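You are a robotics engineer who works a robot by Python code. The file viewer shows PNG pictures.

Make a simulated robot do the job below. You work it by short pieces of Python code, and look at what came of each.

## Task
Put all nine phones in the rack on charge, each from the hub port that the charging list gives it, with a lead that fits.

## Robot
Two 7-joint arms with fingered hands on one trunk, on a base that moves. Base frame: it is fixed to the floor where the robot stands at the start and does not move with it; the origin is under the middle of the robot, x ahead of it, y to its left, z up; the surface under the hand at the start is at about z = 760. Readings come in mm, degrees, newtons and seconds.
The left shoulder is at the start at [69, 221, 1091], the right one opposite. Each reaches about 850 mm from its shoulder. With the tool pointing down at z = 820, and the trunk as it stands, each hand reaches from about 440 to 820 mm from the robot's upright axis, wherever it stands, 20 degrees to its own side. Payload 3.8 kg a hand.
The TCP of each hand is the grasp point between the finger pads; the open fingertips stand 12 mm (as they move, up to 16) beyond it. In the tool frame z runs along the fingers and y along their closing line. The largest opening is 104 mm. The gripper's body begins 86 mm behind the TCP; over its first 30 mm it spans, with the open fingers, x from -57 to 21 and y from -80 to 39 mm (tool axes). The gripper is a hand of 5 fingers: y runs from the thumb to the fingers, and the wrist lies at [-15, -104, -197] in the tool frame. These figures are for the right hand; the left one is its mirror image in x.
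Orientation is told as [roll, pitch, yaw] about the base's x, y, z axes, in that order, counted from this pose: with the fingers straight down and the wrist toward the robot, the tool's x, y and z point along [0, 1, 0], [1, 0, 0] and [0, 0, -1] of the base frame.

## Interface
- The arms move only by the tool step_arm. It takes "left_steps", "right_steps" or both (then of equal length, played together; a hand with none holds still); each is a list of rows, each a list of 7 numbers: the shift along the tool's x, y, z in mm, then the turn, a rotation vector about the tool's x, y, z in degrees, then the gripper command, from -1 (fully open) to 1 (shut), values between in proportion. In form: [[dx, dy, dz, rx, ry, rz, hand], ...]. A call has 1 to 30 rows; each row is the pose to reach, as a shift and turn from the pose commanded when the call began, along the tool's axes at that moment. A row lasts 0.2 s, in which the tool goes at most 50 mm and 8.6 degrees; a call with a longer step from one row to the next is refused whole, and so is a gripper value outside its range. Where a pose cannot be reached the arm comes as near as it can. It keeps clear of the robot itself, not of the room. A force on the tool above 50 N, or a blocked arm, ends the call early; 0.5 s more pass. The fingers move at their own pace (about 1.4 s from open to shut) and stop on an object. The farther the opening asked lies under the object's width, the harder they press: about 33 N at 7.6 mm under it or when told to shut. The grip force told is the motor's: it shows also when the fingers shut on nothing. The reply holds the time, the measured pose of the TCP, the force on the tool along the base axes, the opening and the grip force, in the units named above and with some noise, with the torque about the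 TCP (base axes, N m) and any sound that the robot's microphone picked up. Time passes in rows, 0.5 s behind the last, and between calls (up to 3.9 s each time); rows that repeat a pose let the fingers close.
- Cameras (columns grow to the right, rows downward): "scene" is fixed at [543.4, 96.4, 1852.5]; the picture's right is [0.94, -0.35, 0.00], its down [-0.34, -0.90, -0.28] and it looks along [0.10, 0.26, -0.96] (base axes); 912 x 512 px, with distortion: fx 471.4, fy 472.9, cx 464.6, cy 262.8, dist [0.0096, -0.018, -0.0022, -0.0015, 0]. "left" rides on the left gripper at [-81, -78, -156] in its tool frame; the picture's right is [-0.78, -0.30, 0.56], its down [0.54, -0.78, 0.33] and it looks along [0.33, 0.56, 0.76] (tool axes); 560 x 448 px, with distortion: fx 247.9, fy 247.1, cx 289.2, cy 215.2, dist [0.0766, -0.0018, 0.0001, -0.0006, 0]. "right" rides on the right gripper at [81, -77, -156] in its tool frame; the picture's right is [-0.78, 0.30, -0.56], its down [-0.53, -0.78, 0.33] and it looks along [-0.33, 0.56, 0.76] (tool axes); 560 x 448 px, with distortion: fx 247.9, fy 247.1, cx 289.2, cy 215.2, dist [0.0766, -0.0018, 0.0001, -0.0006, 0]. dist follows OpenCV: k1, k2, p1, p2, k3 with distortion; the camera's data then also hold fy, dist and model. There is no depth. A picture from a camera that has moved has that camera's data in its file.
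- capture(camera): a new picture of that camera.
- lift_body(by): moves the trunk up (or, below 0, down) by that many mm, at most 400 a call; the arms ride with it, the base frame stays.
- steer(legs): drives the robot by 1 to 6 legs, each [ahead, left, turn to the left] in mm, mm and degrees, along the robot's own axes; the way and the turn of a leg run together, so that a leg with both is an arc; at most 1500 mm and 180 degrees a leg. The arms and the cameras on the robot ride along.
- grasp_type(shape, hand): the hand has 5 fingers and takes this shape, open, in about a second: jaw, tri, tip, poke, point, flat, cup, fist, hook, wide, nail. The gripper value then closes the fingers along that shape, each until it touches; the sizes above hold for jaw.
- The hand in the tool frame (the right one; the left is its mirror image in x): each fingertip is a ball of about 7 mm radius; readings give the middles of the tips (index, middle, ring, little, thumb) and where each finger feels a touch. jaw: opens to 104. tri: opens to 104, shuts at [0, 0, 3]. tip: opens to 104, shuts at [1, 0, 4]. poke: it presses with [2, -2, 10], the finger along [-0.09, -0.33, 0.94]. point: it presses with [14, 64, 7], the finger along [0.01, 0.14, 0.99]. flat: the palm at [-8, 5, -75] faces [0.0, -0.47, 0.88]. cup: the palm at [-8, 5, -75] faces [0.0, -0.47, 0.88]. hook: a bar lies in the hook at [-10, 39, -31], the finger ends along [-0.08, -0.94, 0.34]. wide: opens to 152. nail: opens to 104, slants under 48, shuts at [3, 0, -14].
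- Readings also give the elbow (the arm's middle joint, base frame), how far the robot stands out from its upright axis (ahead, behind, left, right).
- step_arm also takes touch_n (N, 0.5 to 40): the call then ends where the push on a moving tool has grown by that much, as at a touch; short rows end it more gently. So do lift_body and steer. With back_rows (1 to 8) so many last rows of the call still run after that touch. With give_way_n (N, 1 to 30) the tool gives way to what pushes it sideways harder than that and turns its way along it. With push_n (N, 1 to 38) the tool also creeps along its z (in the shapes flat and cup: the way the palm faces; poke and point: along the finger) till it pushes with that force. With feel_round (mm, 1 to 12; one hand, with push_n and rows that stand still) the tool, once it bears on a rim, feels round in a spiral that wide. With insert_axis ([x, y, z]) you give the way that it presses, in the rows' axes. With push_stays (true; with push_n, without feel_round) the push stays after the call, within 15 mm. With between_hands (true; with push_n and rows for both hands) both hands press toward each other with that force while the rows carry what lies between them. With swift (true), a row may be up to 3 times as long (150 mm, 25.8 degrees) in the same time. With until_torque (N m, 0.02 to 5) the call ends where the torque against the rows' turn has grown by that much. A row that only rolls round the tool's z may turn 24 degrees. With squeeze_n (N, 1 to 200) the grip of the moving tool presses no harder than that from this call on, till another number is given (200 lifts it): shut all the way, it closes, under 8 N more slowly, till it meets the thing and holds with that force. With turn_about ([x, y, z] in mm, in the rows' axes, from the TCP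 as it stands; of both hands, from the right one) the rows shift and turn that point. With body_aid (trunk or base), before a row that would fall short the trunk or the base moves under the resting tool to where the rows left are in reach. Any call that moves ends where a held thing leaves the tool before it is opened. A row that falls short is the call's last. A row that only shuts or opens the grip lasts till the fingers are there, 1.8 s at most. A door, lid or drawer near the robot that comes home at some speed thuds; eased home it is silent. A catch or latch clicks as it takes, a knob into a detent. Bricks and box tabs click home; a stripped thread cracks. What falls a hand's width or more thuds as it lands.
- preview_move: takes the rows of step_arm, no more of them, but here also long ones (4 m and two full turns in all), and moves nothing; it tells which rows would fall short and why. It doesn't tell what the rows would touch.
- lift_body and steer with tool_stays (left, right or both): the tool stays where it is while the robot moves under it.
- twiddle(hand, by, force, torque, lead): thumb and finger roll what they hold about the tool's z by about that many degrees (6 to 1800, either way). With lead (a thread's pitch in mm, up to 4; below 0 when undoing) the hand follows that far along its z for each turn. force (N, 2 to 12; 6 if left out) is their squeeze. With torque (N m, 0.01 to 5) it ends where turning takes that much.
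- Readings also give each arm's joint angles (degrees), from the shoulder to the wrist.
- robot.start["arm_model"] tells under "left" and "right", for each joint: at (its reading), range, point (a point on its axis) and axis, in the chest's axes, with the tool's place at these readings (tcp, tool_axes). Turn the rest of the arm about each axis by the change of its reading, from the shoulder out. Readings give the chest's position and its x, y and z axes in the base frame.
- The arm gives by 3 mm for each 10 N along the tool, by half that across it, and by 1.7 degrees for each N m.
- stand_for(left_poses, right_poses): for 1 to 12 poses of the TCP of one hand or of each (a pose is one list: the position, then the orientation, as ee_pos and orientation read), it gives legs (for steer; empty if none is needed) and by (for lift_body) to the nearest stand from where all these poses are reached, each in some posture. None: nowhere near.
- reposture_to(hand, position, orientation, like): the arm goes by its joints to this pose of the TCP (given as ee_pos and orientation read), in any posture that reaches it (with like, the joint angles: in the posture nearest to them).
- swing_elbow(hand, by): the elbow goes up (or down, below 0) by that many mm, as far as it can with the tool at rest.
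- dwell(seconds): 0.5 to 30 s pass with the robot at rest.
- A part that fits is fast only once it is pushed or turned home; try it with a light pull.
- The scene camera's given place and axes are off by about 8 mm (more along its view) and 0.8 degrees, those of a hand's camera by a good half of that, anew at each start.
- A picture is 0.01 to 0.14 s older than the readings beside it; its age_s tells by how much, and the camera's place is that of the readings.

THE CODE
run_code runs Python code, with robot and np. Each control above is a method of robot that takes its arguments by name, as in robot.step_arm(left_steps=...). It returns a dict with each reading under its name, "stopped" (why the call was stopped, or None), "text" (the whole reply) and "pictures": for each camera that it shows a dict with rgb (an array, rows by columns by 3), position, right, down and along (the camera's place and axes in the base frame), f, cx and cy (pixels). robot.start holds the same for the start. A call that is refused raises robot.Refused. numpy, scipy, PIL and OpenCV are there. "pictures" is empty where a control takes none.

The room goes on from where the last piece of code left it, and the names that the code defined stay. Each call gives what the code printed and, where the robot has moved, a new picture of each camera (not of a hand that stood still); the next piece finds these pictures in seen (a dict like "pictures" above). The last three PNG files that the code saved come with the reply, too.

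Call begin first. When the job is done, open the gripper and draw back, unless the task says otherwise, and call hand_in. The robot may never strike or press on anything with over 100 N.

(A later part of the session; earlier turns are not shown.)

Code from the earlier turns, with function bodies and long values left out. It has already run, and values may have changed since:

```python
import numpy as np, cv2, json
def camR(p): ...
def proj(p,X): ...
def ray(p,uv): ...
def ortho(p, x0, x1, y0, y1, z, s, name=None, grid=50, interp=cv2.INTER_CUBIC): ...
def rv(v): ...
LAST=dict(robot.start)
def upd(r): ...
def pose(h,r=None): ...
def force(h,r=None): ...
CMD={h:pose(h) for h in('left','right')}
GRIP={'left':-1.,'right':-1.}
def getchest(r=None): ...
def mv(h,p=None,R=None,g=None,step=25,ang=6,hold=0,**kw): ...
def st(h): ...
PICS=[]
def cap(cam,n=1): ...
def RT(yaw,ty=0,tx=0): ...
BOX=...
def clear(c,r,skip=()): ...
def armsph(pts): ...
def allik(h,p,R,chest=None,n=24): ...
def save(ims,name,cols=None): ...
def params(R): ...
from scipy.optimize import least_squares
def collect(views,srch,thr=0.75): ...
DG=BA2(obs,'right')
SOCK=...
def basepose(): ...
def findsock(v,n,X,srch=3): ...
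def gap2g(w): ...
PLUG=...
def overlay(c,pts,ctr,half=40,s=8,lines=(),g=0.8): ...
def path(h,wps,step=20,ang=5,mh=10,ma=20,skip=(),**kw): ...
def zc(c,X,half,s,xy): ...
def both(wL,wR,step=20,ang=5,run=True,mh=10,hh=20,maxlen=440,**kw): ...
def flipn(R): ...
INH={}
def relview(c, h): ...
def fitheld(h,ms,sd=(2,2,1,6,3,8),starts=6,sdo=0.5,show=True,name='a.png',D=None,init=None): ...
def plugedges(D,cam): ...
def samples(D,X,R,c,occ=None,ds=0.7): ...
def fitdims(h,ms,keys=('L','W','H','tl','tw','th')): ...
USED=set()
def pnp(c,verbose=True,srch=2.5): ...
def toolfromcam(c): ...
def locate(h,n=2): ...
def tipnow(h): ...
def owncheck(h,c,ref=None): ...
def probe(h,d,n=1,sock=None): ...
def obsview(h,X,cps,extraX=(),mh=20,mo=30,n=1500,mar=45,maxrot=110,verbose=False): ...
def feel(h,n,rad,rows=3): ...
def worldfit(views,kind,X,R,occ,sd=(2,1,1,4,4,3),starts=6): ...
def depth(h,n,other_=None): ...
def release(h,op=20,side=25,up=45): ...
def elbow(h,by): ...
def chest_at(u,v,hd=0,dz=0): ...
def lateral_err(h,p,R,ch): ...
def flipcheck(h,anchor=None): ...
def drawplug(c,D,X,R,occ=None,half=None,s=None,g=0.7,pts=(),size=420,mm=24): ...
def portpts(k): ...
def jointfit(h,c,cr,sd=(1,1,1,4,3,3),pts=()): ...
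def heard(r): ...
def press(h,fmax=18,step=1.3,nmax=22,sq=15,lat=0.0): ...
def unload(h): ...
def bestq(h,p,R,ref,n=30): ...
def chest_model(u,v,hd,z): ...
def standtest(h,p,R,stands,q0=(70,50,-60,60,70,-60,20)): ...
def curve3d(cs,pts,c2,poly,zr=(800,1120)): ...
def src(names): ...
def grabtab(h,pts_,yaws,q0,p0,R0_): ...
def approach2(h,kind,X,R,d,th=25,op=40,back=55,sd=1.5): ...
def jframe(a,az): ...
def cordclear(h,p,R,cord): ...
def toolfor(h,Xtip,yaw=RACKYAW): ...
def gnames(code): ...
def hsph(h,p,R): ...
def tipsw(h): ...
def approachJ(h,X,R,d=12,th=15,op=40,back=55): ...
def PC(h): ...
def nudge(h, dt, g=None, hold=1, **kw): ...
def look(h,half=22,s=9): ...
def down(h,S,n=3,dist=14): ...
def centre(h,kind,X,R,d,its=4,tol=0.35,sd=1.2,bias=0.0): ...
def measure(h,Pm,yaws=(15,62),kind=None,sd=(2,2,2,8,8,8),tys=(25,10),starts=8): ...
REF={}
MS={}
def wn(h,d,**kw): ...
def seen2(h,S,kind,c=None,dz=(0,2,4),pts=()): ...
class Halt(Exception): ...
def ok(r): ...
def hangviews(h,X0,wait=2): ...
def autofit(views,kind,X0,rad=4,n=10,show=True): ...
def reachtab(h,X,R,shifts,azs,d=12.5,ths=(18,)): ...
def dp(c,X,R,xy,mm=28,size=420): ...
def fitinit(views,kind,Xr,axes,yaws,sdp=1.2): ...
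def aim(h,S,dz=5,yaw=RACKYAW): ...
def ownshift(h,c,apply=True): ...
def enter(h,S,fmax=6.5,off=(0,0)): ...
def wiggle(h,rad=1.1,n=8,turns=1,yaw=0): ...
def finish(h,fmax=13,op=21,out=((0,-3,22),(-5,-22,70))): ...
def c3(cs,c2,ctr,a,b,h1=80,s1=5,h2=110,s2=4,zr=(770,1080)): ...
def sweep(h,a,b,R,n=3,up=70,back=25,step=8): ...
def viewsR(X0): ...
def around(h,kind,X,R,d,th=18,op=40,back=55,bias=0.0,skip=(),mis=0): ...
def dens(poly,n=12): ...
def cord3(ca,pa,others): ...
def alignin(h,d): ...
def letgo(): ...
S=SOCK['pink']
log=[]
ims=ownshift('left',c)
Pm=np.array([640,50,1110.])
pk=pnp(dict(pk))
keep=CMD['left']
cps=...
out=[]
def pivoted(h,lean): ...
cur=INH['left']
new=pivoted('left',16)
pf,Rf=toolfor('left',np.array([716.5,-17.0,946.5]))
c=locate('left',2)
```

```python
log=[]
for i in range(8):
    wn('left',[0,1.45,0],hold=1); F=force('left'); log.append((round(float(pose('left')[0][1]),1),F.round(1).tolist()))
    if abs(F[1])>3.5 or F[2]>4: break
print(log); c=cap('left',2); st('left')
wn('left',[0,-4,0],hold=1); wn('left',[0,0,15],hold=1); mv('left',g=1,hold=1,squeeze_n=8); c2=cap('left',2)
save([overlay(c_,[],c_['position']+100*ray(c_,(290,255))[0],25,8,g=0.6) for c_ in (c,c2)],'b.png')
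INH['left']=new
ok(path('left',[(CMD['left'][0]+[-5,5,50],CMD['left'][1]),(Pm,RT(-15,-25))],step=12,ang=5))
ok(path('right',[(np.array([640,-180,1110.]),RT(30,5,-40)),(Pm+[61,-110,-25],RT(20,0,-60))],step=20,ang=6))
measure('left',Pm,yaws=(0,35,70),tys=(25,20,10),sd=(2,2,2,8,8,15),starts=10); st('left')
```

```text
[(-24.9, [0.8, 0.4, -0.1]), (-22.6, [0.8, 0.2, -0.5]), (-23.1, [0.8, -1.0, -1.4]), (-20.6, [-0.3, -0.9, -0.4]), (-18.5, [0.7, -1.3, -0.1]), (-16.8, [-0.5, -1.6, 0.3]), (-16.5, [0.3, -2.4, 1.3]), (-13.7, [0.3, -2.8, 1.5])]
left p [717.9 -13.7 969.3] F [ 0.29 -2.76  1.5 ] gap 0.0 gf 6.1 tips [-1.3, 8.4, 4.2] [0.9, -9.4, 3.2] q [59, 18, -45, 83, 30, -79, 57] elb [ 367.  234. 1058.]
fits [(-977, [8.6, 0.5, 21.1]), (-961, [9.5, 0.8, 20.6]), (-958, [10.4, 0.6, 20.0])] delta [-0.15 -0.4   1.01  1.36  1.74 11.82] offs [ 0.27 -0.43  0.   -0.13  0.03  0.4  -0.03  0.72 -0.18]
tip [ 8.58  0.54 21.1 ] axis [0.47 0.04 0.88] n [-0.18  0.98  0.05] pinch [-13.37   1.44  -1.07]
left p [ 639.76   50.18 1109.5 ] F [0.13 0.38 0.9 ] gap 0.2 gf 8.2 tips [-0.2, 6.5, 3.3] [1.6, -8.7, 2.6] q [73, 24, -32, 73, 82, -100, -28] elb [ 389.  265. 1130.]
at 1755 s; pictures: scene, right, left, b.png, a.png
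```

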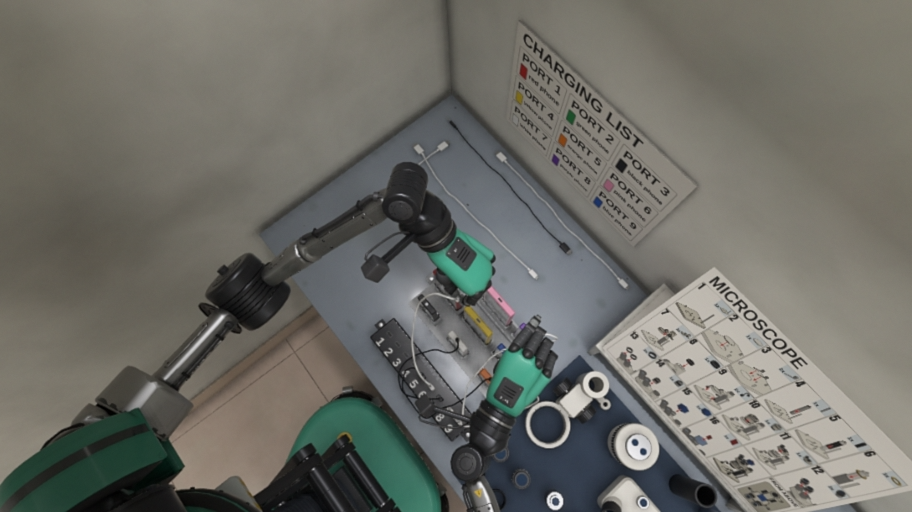

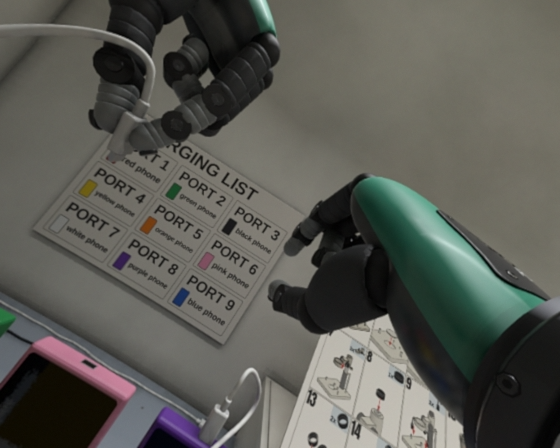

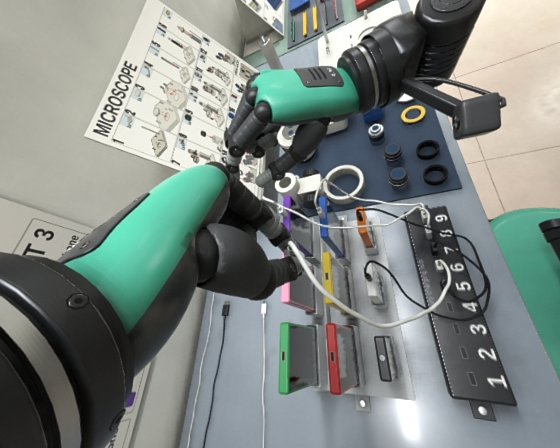

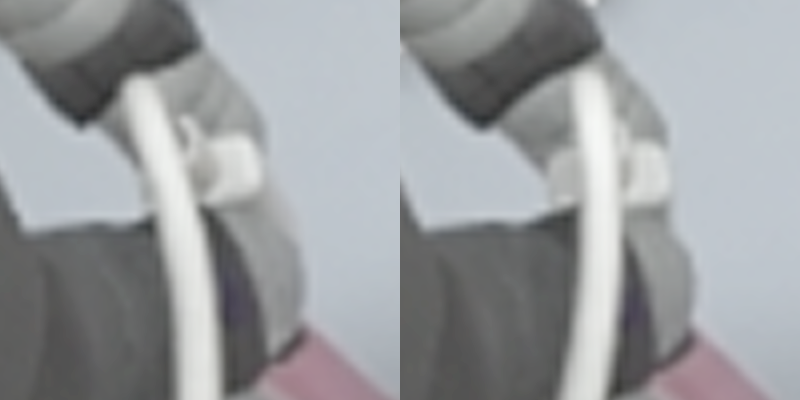

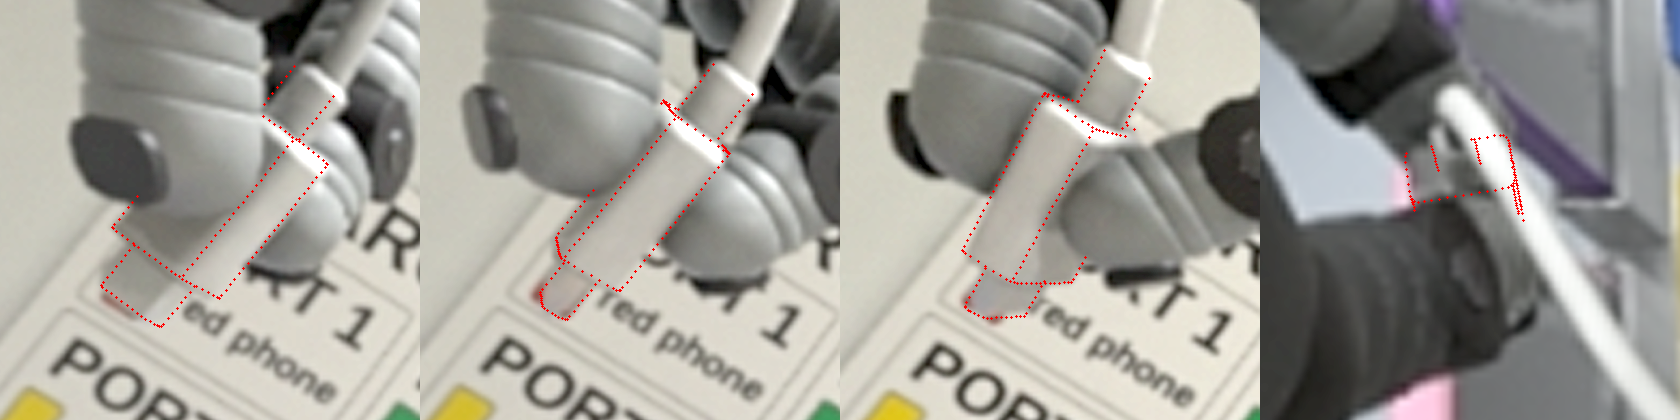

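```python
ms=list(MS['left'][:-1]); own=MS['left'][-1]
for y,ty,dz in ((-20,-22,14),(25,-22,14),(48,-20,14)):
    r=both([(Pm+[0,0,dz],RT(y,ty))],[CMD['right']],ang=6,hh=12,maxlen=999)
    if r is None: break
    ms.append(relview(cap('right',3),'left'))
print(len(ms)); ms2=ms[1:]+[own]
X,R=fitheld('left',ms2,sd=(1.5,1.5,1.5,6,6,8),starts=6,sdo=0.4,show=False)
save([drawplug(m,PLUG['C'],X,R,m['occ'],half=36 if m['cam']!='left' else 24,s=6 if m['cam']!='left' else 9) for m in ms2],'a.png',cols=3); st('left')
```

```text
6
fits [(-1454, [10.0, 0.3, 20.5]), (-1454, [10.0, 0.3, 20.5]), (-1448, [9.8, 0.3, 20.7])] delta [ 0.17  0.52 -0.08  0.2   1.43  2.77] offs [-0.09  0.05  0.15  0.19  0.52  0.16 -0.02 -0.56 -0.56 -0.13  0.02  0.37  0.1   0.01  0.06]
tip [ 9.99  0.27 20.51] axis [0.52 0.03 0.86] n [-0.17  0.98  0.07] pinch [-13.47   0.96  -1.02]
left p [ 639.98   50.2  1123.  ] F [0.44 0.05 0.  ] gap 0.2 gf 7.6 tips [-0.2, 6.5, 3.3] [1.6, -8.7, 2.6] q [77, 29, -53, 106, 34, -115, 102] elb [ 387.  288. 1140.]
at 1761 s; pictures: scene, left, a.png
```

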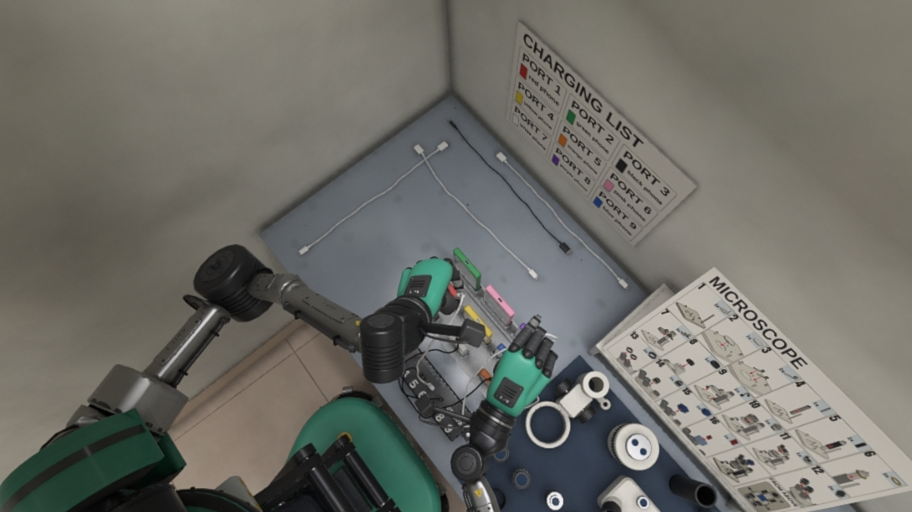

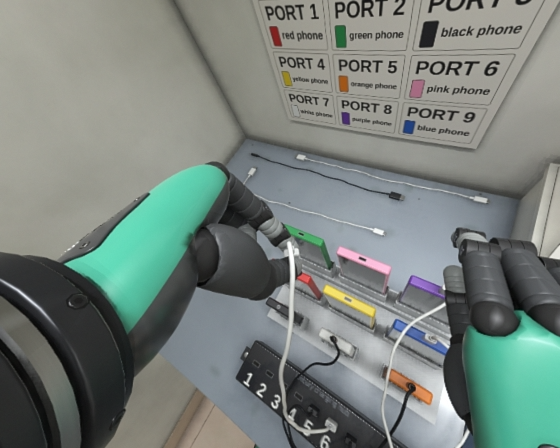

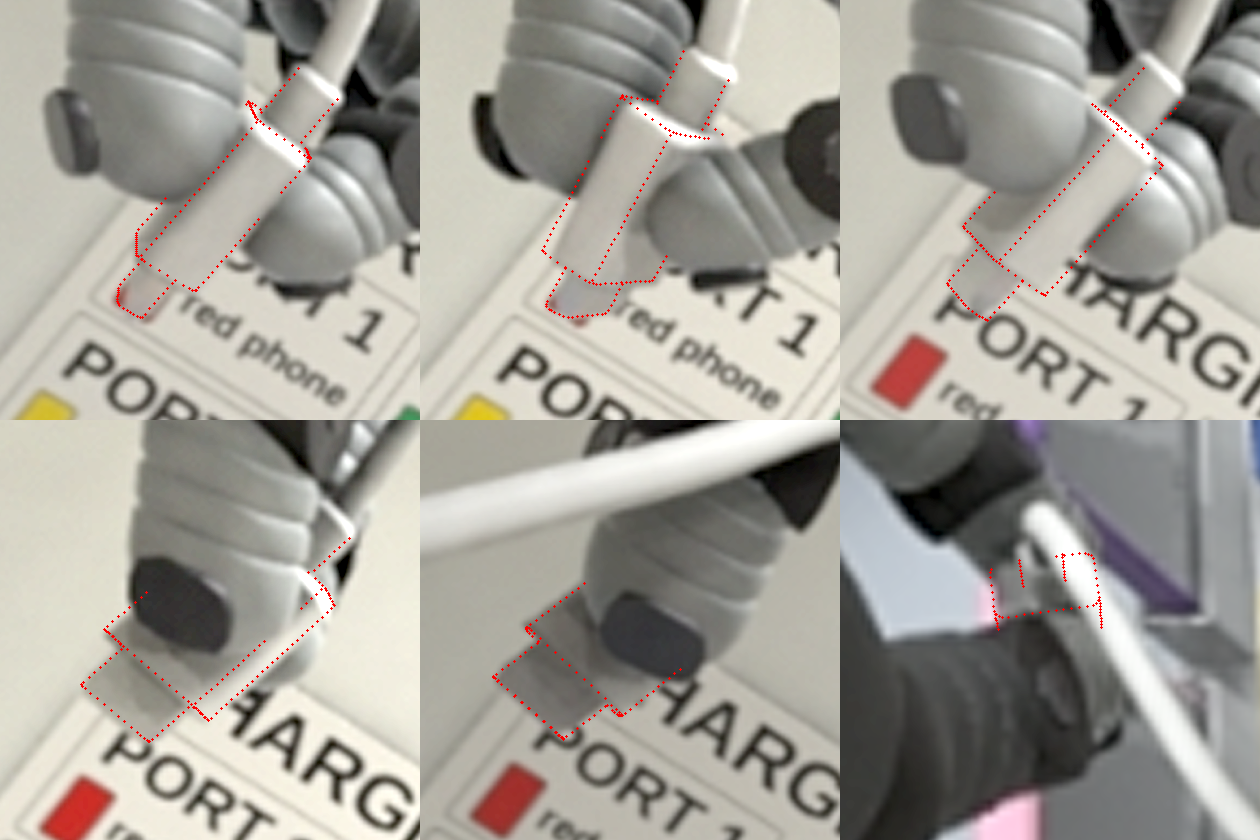

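```python
REF['left']=own
ok(path('left',[(Pm+[0,10,10],RT(5,-25))],ang=6))
ok(path('right',[(np.array([600,-330,1130.]),RT(45,10,-10))],step=22,ang=6))
r=path('left',[toolfor('left',S+[0,0,60]),toolfor('left',S+[0,0,12])],step=10,mh=8,touch_n=5); print(r and r['stopped']); st('left')
c=aim('left',S); ims=ownshift('left',c)
e,c=enter('left',S,fmax=6); save(ims+[overlay(c,[S,tipnow('left')],S,40,5,g=0.6)],'a.png')
```

```text
None
left p [716.73  26.34 985.3 ] F [ 0.38 -0.13 -0.3 ] gap 0.2 gf 7.9 tips [-0.2, 6.5, 3.3] [1.6, -8.7, 2.6] q [58, 34, -48, 91, 46, -63, 64] elb [ 342.  311. 1070.]
pnp: too few ['red']
tip-sock [-1.03 -0.67  6.37]
own view: ref [0.   0.2  0.19 1.09 0.   0.27] now [ 0.    0.15 -0.06 -0.3   0.    0.18]
pnp: too few ['red']
at [0.09 0.72 1.48]
pnp: too few ['red']
[(975.9, -0.2), (974.9, 1.9), (974.3, 1.5), (973.4, 3.6), (973.0, 4.4), (971.7, 4.1), (971.2, 5.9), (971.8, 6.8)] F [-0.38  0.13  6.8 ] tip-sock [ 0.48 -0.22 -2.92]
at 1780 s; pictures: scene, right, left, a.png
```

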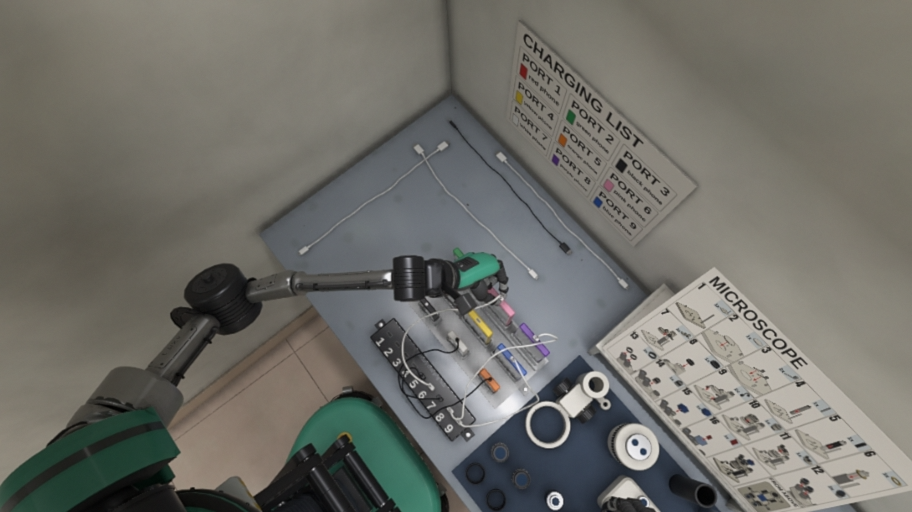

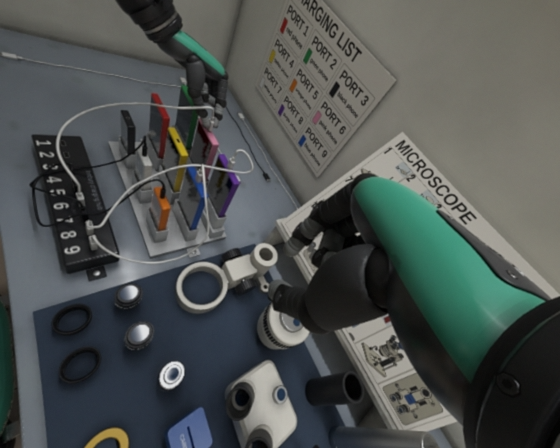

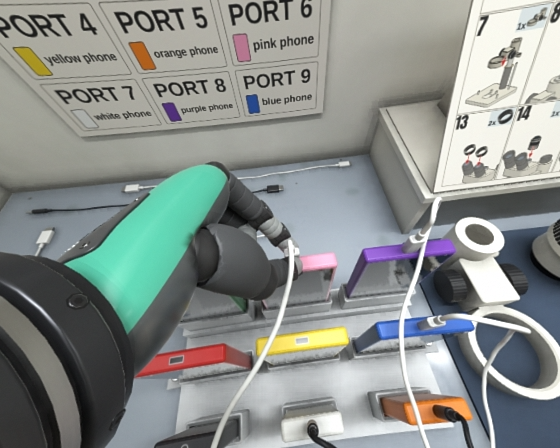

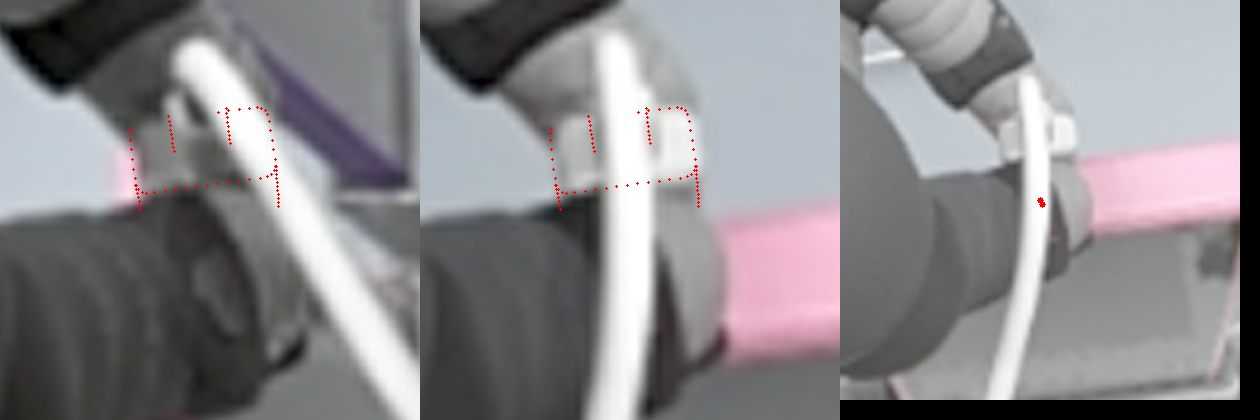

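```python
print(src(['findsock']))
c=cap('left',4)
for n in ('red','yellow'): print(n,findsock(c,n,SOCK[n],2.5),SOCK[n])
def sockpts(n): return [SOCK[n]+[a,b,0] for a in(-1.8,1.8) for b in(-4.85,4.85)]
save([overlay(c,sockpts(n),SOCK[n],14,14,g=1.0) for n in('red','yellow')],'a.png')
```

```text
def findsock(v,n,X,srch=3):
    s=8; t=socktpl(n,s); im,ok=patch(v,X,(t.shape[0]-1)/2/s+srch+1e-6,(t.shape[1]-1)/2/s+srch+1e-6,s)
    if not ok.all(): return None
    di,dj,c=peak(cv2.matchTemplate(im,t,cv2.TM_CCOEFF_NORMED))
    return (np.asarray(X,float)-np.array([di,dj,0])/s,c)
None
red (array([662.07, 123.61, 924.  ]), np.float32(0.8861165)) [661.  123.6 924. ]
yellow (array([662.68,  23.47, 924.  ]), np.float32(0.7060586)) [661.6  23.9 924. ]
at 1780 s; pictures: a.png
```

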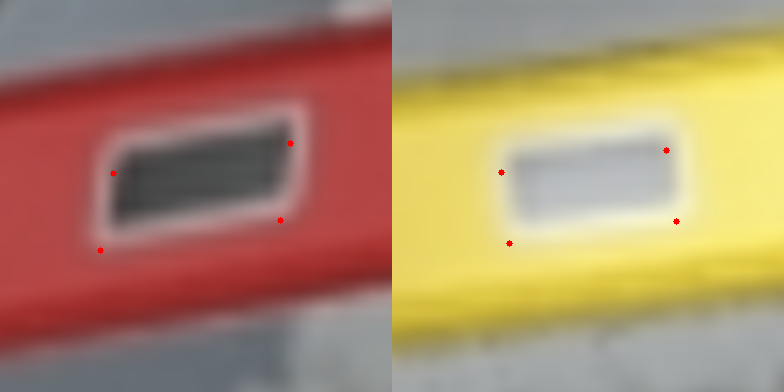

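```python
def pnp(c,verbose=True,srch=2.5):
    o=[];names=[]
    for n in SOCK:
        if n in USED or (c['position'][2]-SOCK[n][2])<0.45*np.linalg.norm(c['position']-SOCK[n]): continue
        f=findsock(c,n,SOCK[n],srch)
        if f and f[1]>(0.66 if n=='yellow' else 0.8): o.append((SOCK[n],proj(c,f[0]),0.2)); names.append(n)
    for v,k,uv,cc in collect([c],srch+1,0.85): o.append((DG[k],uv,0.12)); names.append(k+1)
    if len(o)<1: print('pnp: too few',names); return c
    X=np.array([a[0] for a in o]);uv=np.array([np.ravel(a[1]) for a in o]);w=np.array([a[2] for a in o])[:,None]; p0=c['position'].copy();Rc=camR(c)
    def mk(x):
        q=dict(c); q['position']=p0+x[:3]; q['right'],q['down'],q['along']=rv(x[3:])@Rc; return q
    sol=least_squares(lambda x:np.r_[((np.reshape(proj(mk(x),X),(-1,2))-uv)/w).ravel(),x[:3]/0.7,x[3:]/0.08],np.zeros(6),loss='soft_l1')
    q=mk(sol.x)
    for k in('position','right','down','along'): c[k]=q[k]
    if verbose: print('pnp',names,sol.x,'rms',np.sqrt((((np.reshape(proj(q,X),(-1,2))-uv))**2).mean()).round(2))
    return c
for i in range(3): c=locate('left',2); print(tipnow('left')-S)
```

```text
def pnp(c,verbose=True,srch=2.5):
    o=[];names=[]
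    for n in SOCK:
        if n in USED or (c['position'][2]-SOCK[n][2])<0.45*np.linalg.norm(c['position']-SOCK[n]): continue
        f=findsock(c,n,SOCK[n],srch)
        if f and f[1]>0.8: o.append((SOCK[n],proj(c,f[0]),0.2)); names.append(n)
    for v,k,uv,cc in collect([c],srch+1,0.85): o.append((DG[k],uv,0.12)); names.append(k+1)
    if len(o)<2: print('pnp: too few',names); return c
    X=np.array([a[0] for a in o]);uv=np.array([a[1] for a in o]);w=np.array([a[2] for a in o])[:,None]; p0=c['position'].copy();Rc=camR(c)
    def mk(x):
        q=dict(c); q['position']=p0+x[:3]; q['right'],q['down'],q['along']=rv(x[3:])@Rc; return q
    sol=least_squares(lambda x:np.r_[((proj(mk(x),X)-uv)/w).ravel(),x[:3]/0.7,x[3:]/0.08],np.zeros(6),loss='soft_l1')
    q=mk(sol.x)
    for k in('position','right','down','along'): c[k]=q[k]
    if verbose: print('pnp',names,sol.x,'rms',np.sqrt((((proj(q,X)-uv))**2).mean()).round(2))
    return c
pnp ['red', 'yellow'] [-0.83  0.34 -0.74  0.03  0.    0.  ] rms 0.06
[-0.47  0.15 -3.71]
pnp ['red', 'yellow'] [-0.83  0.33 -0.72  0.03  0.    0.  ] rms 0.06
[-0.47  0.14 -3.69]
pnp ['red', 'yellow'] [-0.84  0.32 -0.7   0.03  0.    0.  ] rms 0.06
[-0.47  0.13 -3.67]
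at 1780 s; pictures: none, as the robot has not moved
```

```python
wn('left',[0.3,0,0],hold=1)
sn=press('left',fmax=13.5,sq=14,step=1.5,lat=0.2); c=locate('left'); print(tipnow('left')-S); save([overlay(c,[S,tipnow('left')],S,40,5,g=0.6)],'a.png')
```

```text
[(971.7, 9.6), (970.6, 9.5), (970.1, 10.0), (968.0, 9.0, 'heard: snap')] F [0.07 0.5  9.  ] tips [-0.2, 6.5, 3.3] [1.0, -7.8, 2.9] None
pnp ['red', 'yellow'] [-0.28  0.5  -0.68  0.02  0.   -0.02] rms 0.07
[ 0.01  0.53 -8.63]
at 1783 s; pictures: scene, left, a.png
```

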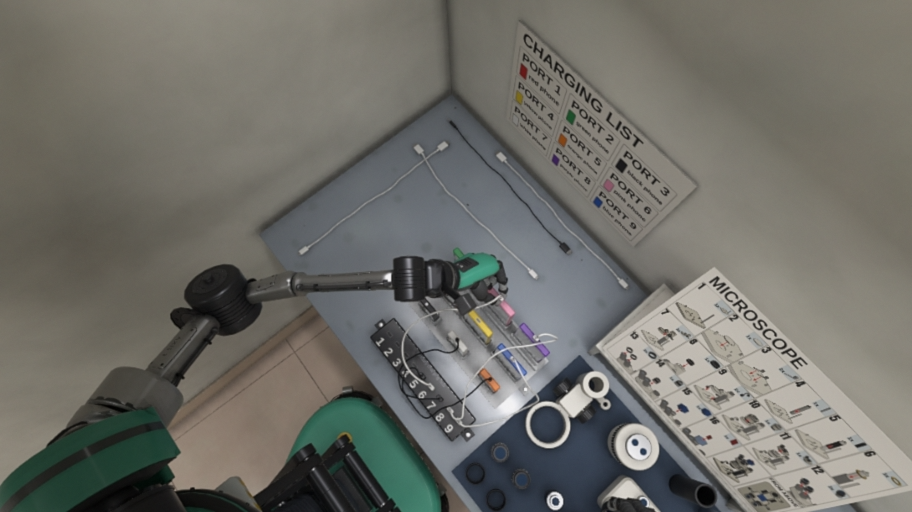

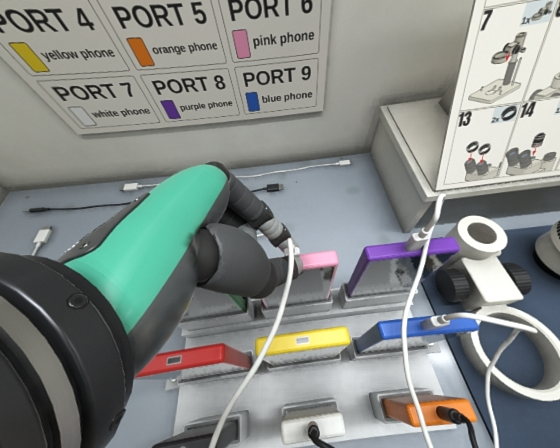

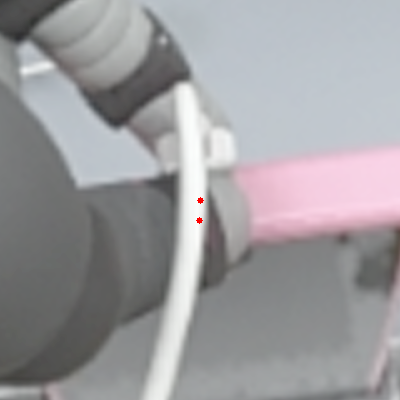

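```python
r=finish('left',fmax=11,out=((0,-10,6),(0,-45,30),(-10,-100,90))); BOX['ppink']=([712,17,930],[722,31,981]); USED.add('pink'); st('left')
cl=cap('left',3); cr=cap('right',2); cs=cap('scene',2); Xc=np.array([600,40,900.])
save([overlay(cl,[],S+[0,0,10],40,6,g=0.7),overlay(cs,[],Xc,80,3,g=0.7),overlay(cr,[],Xc,120,2,g=0.6)],'a.png')
```

```text
last push [-0.98 -0.07 12.  ]
F [-0.21 -0.88 -0.1 ]
retreat None [-0.62  0.65 -0.4 ]
left p [ 705.86  127.1  1057.6 ] F [-0.62  0.65 -0.4 ] gap 21.6 gf 0.0 tips [0.8, 16.8, 4.0] [-0.1, -17.6, 3.3] q [60, 48, -41, 95, 61, -67, 56] elb [ 315.  363. 1106.]
at 1793 s; pictures: scene, left, a.png
```

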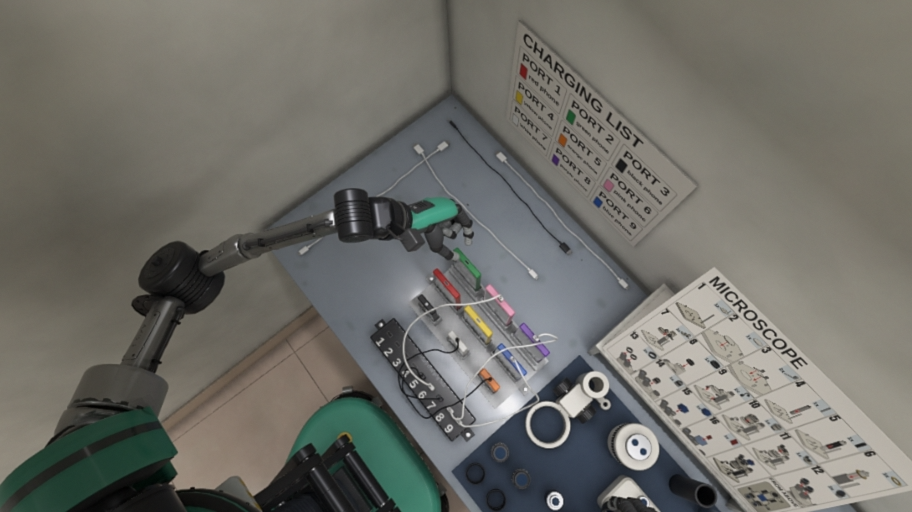

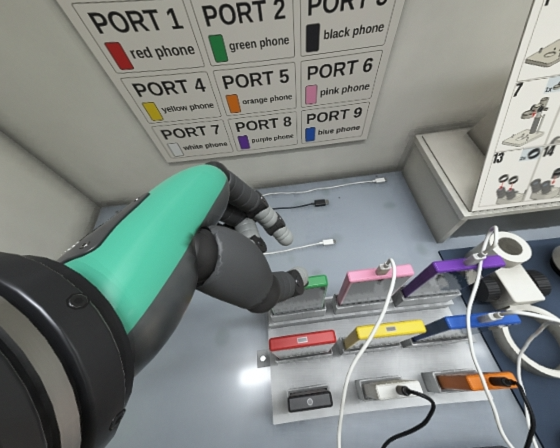

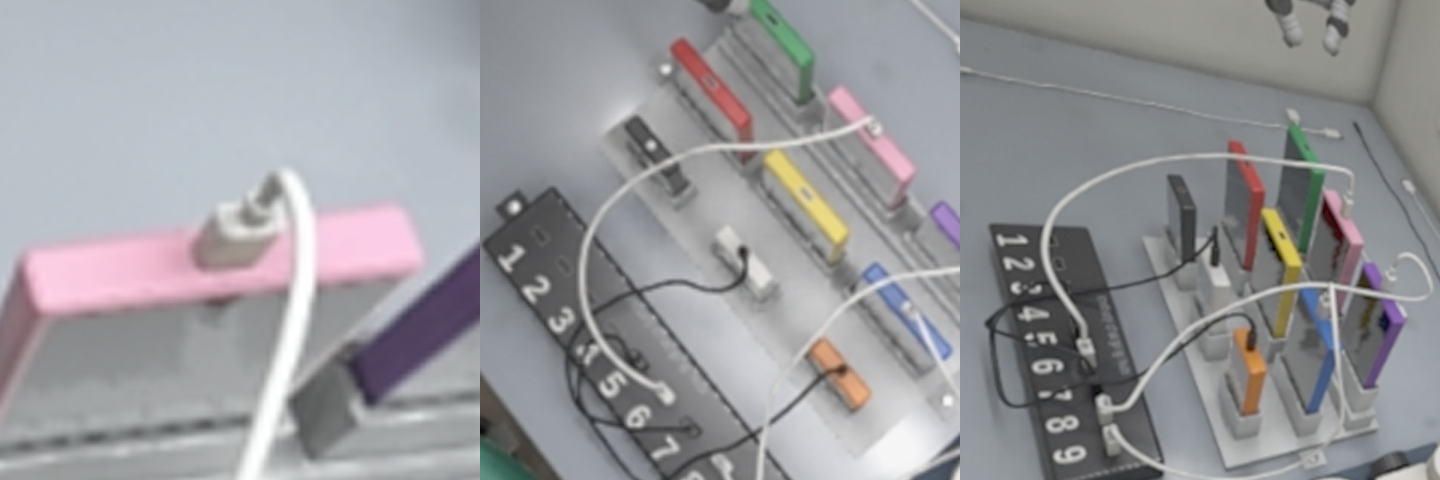

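```python
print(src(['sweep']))
ps_=[zc(cs,Xc,80,3,(x-480,y)) for x,y in [(662,385),(640,378),(610,355),(590,320),(583,275),(592,230),(620,190),(660,163),(710,148),(760,146),(810,141),(850,127),(872,121)]]
pr=[zc(cr,Xc,120,2,(x-960,y)) for x,y in [(1085,335),(1075,310),(1055,285),(1045,245),(1055,210),(1090,180),(1140,163),(1200,156),(1260,159),(1310,166),(1345,172),(1352,185)]]
def cord3(ca,pa,others,tmin=80,tmax=1200,zmax=1050):
    out=[]
    for uv in pa:
        d=ray(ca,uv)[0]; ts=np.arange(tmin,tmax,1.5); Xs=ca['position']+ts[:,None]*d; cost=np.zeros(len(ts))
        for cb,pb in others:
            u=proj(cb,Xs); cost+=np.linalg.norm(u[:,None]-dens(pb)[None],axis=2).min(1)**2
        cost[(Xs[:,2]<760)|(Xs[:,2]>zmax)]=1e9
        i=np.nanargmin(cost); out.append(np.r_[Xs[i],np.sqrt(cost[i])])
    return np.array(out)
print(cord3(cs,ps_,[(cr,pr)]).round())
```

```text
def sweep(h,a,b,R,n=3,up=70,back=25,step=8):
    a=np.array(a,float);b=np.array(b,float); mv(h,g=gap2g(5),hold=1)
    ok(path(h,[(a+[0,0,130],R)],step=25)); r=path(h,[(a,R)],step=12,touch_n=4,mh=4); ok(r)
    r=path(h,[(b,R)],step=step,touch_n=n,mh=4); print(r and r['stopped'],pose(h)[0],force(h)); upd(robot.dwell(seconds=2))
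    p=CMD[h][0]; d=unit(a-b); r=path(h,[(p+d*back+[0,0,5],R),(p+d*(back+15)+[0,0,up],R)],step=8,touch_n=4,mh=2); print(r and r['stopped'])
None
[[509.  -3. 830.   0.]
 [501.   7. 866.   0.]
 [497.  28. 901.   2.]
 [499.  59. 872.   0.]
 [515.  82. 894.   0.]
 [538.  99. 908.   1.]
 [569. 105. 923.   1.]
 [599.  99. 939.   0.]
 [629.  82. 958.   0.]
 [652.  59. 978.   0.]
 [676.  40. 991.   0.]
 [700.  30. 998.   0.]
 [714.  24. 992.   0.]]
at 1793 s; pictures: none, as the robot has not moved
```

```python
R=RT(0,-12); mv('left',g=gap2g(5),hold=2)
ok(path('left',[(np.array([600,170,1040.]),R),(np.array([555,150,960.]),R),(np.array([553,140,893.]),R)],step=15,mh=8,touch_n=5))
r=path('left',[(np.array([550,60,900.]),R),(np.array([548,-35,905.]),RT(0,-20))],step=8,mh=6,touch_n=3); print(r and r['stopped']); st('left')
upd(robot.dwell(seconds=2)); cr=cap('right'); cs=cap('scene')
save([overlay(cs,[],Xc,80,3,g=0.7),overlay(cr,[],Xc,120,2,g=0.6)],'a.png')
```

```text
None
left p [548.22 -35.8  902.9 ] F [ 0.48  0.46 -0.8 ] gap 4.4 gf 0.0 tips [-1.1, 9.8, 4.1] [0.9, -10.3, 2.6] q [42, 39, -56, 120, 27, -72, 72] elb [ 288.  328. 1022.]
at 1815 s; pictures: scene, left, a.png
```

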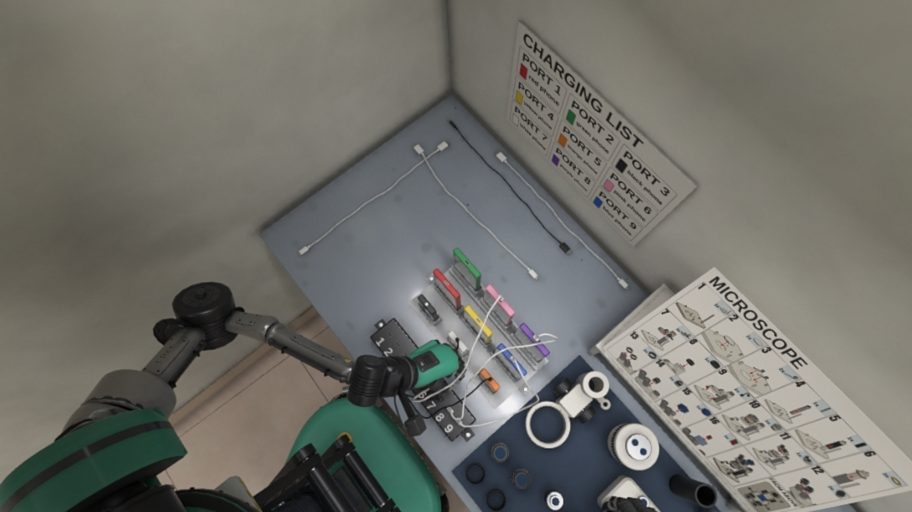

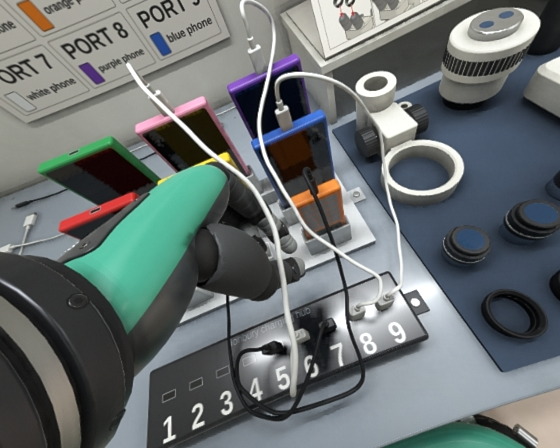

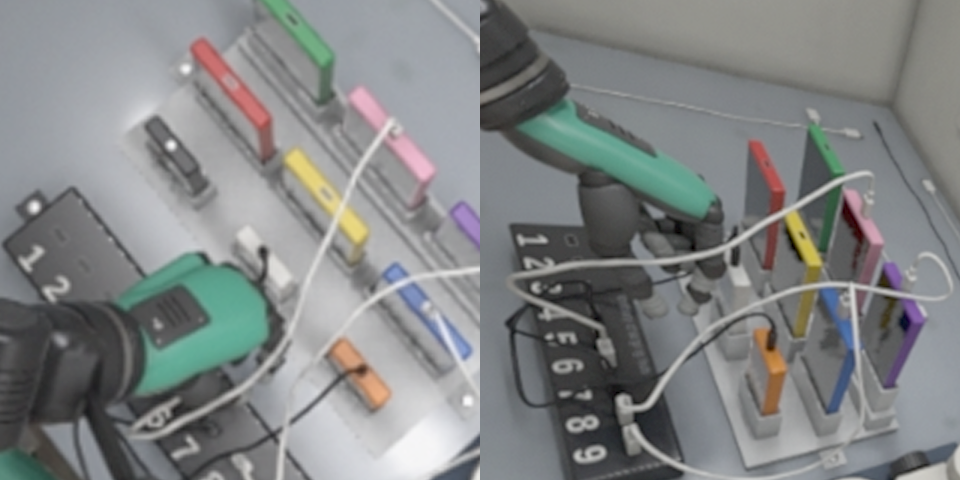

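```python
r=path('left',[(np.array([540,-40,905.]),RT(5,0)),(np.array([535,-45,905.]),RT(10,14))],step=8,ang=4,mh=6,touch_n=3); print(r and r['stopped']); st('left')
upd(robot.dwell(seconds=2)); cr0=cap('right')
r=path('left',[(np.array([545,10,910.]),RT(0,-10)),(np.array([550,100,930.]),RT(0,-15)),(np.array([540,200,1000.]),RT(-10,-15))],step=10,ang=4,mh=6,touch_n=3); print(r and r['stopped']); st('left')
upd(robot.dwell(seconds=2)); cr=cap('right'); cs=cap('scene')
save([overlay(cr0,[],Xc,120,2,g=0.6),overlay(cs,[],Xc,80,3,g=0.7),overlay(cr,[],Xc,120,2,g=0.6)],'a.png')
```

```text
None
left p [534.98 -44.01 905.1 ] F [-0.09  0.35 -0.3 ] gap 4.4 gf 0.2 tips [-1.1, 9.8, 4.1] [0.9, -10.3, 2.6] q [56, 16, -72, 106, 15, -112, 72] elb [ 356.  220. 1034.]
None
left p [539.52 198.87 998.9 ] F [0.3  0.85 0.4 ] gap 4.4 gf 0.0 tips [-1.1, 9.8, 4.1] [0.9, -10.3, 2.6] q [40, 86, -38, 124, 80, -50, 33] elb [ 167.  456. 1192.]
at 1834 s; pictures: scene, left, a.png
```

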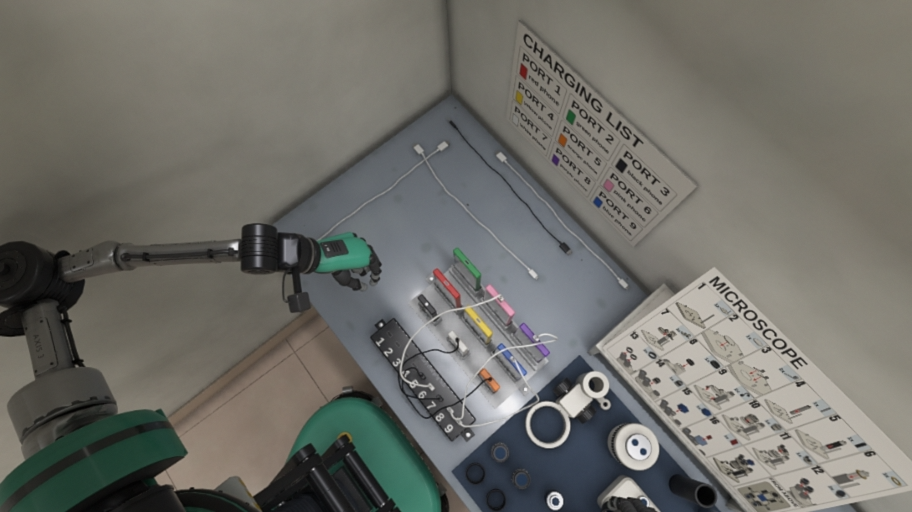

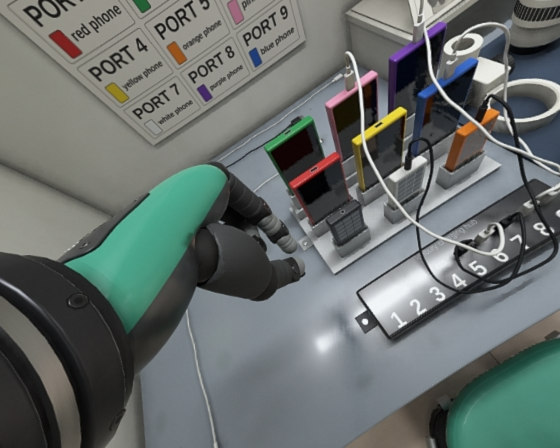

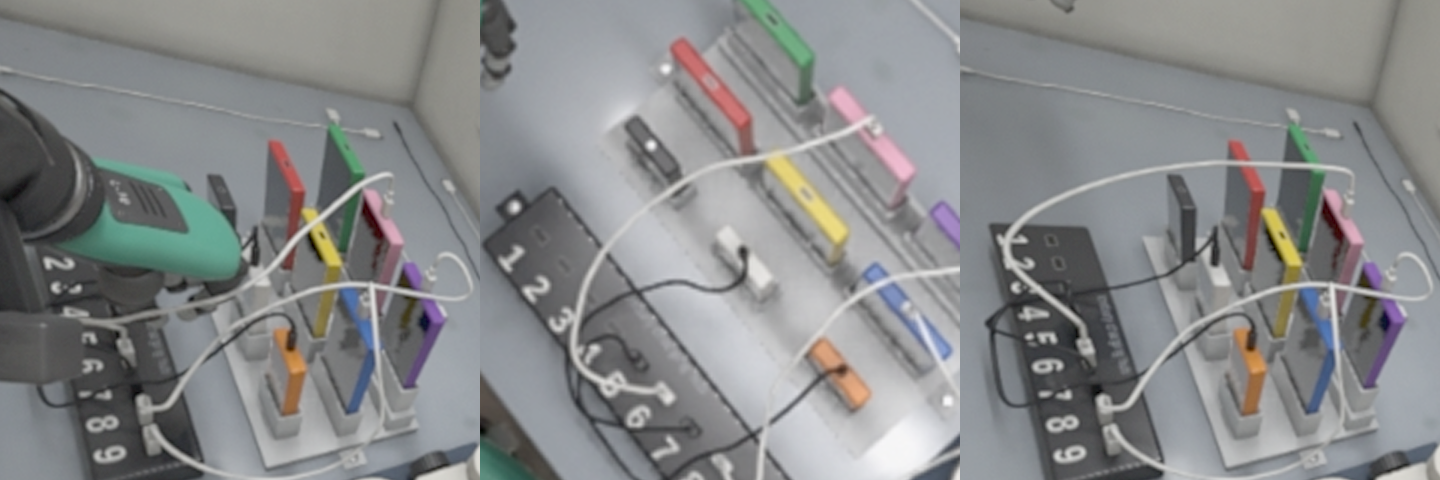

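```python
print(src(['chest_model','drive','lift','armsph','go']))
elbow('left',-130)
print(basepose(),getchest()[0],LAST['trunk travel left (down, up)'],{k:v for k,v in LAST.items() if 'stand' in k or 'out' in k})
```

```text
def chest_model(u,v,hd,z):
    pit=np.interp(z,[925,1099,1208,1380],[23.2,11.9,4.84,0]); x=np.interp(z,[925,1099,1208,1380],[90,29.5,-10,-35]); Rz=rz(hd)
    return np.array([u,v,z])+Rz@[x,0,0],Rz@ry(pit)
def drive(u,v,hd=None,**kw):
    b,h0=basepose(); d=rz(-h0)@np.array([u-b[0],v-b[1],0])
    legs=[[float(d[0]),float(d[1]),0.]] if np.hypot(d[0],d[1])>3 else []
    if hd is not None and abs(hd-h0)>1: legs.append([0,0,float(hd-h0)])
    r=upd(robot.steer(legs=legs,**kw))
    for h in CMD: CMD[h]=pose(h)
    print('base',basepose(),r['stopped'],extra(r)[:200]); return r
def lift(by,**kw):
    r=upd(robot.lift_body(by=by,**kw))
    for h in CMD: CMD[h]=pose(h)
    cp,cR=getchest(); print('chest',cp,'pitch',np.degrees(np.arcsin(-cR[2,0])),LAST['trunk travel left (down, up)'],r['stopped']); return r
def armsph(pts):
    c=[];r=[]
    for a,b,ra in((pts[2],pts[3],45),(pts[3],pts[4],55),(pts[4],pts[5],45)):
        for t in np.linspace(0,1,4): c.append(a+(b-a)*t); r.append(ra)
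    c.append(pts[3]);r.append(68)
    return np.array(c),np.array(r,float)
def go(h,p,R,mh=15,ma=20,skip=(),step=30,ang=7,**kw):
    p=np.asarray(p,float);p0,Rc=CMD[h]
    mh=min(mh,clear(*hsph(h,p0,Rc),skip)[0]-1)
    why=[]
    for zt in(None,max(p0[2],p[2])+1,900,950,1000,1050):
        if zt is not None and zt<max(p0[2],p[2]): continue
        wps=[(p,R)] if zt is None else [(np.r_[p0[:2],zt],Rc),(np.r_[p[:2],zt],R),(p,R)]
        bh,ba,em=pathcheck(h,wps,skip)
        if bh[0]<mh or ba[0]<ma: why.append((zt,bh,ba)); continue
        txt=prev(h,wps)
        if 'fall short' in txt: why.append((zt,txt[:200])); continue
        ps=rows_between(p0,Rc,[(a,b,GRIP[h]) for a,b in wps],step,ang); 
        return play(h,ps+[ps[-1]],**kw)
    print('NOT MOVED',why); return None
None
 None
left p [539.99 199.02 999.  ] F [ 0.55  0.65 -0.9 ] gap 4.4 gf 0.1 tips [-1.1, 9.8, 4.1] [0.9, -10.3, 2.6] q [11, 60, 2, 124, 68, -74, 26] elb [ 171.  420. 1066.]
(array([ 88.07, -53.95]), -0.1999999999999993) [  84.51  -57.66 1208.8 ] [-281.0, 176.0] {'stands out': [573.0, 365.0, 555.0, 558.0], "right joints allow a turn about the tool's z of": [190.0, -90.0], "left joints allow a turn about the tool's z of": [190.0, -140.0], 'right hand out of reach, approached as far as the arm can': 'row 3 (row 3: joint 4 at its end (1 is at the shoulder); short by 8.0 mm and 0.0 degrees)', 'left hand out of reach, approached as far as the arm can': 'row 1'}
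at 1836 s; pictures: scene
```

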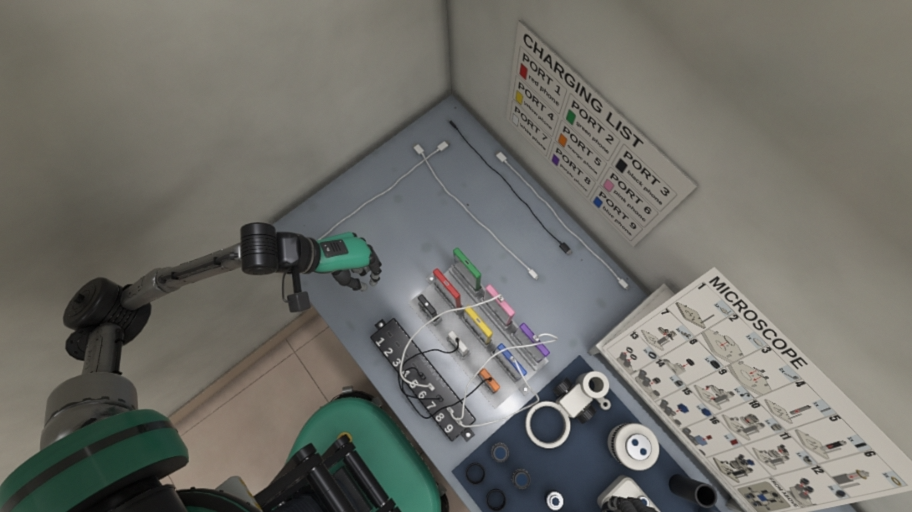

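```python
upd(robot.grasp_type(shape='nail',hand='left')); GRIP['left']=-1; mv('left',g=gap2g(26))
def st2(h,p,R,stands):
    for s_ in stands:
        ch=chest_model(*s_); o=[a for a in allik(h,np.array(p,float),R,ch,n=14) if a[0]>3 and a[1][5]<0]
        o.sort(key=lambda a:-clear(*armsph(a[2]))[0])
        print('  ',s_,len(o),[(round(a[0]),a[1].round().astype(int).tolist(),clear(*armsph(a[2])),a[2][3].round().tolist()) for a in o[:1]])
stands=[(175,-40,0,1208),(175,-40,0,1100),(175,-40,0,1000),(175,-40,-15,1050),(175,-40,-15,950),(175,30,-15,1000)]
for n,p,R in (('F',(851,478,753),RT(0)),('H',(966,481,753),RT(0)),('I',(1000,324,753),RT(0,0,-12))):
    print(n,clear(*hsph('left',np.array(p,float),R),skip=('table',))); st2('left',p,R,stands)
```

```text
F (10.0, 'lwall', 24)
   (175, -40, 0, 1208) 0 []
   (175, -40, 0, 1100) 3 [(33, [85, 12, 86, 35, -42, -58, -60], (20.1, 'lwall', 11), [510.0, 272.0, 1011.0])]
   (175, -40, 0, 1000) 9 [(51, [71, 57, -32, 61, 66, -64, -10], (20.1, 'lwall', 11), [430.0, 417.0, 903.0])]
   (175, -40, -15, 1050) 10 [(51, [28, 61, 14, 64, 62, -64, -16], (20.1, 'lwall', 11), [437.0, 387.0, 915.0])]
   (175, -40, -15, 950) 8 [(9, [-5, 136, -40, 74, -155, -32, -62], (20.1, 'lwall', 11), [506.0, 326.0, 1101.0])]
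   (175, 30, -15, 1000) 8 [(27, [111, 4, 99, 84, -57, -73, -82], (16.1, 'row2', 12), [623.0, 192.0, 998.0])]
H (-0.5, 'bwall', 2)
   (175, -40, 0, 1208) 0 []
   (175, -40, 0, 1100) 0 []
   (175, -40, 0, 1000) 0 []
   (175, -40, -15, 1050) 0 []
   (175, -40, -15, 950) 0 []
   (175, 30, -15, 1000) 9 [(40, [86, 26, 55, 42, -18, -73, -42], (17.1, 'lwall', 11), [601.0, 298.0, 909.0])]
I (-25.7, 'bwall', 2)
   (175, -40, 0, 1208) 0 []
   (175, -40, 0, 1100) 0 []
   (175, -40, 0, 1000) 8 [(5, [119, 29, -142, 39, 138, -22, -5], (119.4, 'table', 11), [541.0, 306.0, 1012.0])]
   (175, -40, -15, 1050) 9 [(49, [83, 60, -74, 51, 76, -32, 10], (119.4, 'table', 11), [533.0, 339.0, 982.0])]
   (175, -40, -15, 950) 6 [(26, [-26, 121, 20, 68, 112, -21, 14], (119.4, 'table', 11), [542.0, 344.0, 1022.0])]
   (175, 30, -15, 1000) 8 [(14, [-39, 133, 17, 69, 97, -13, 43], (119.4, 'table', 11), [565.0, 370.0, 1075.0])]
at 1839 s; pictures: scene, left
```

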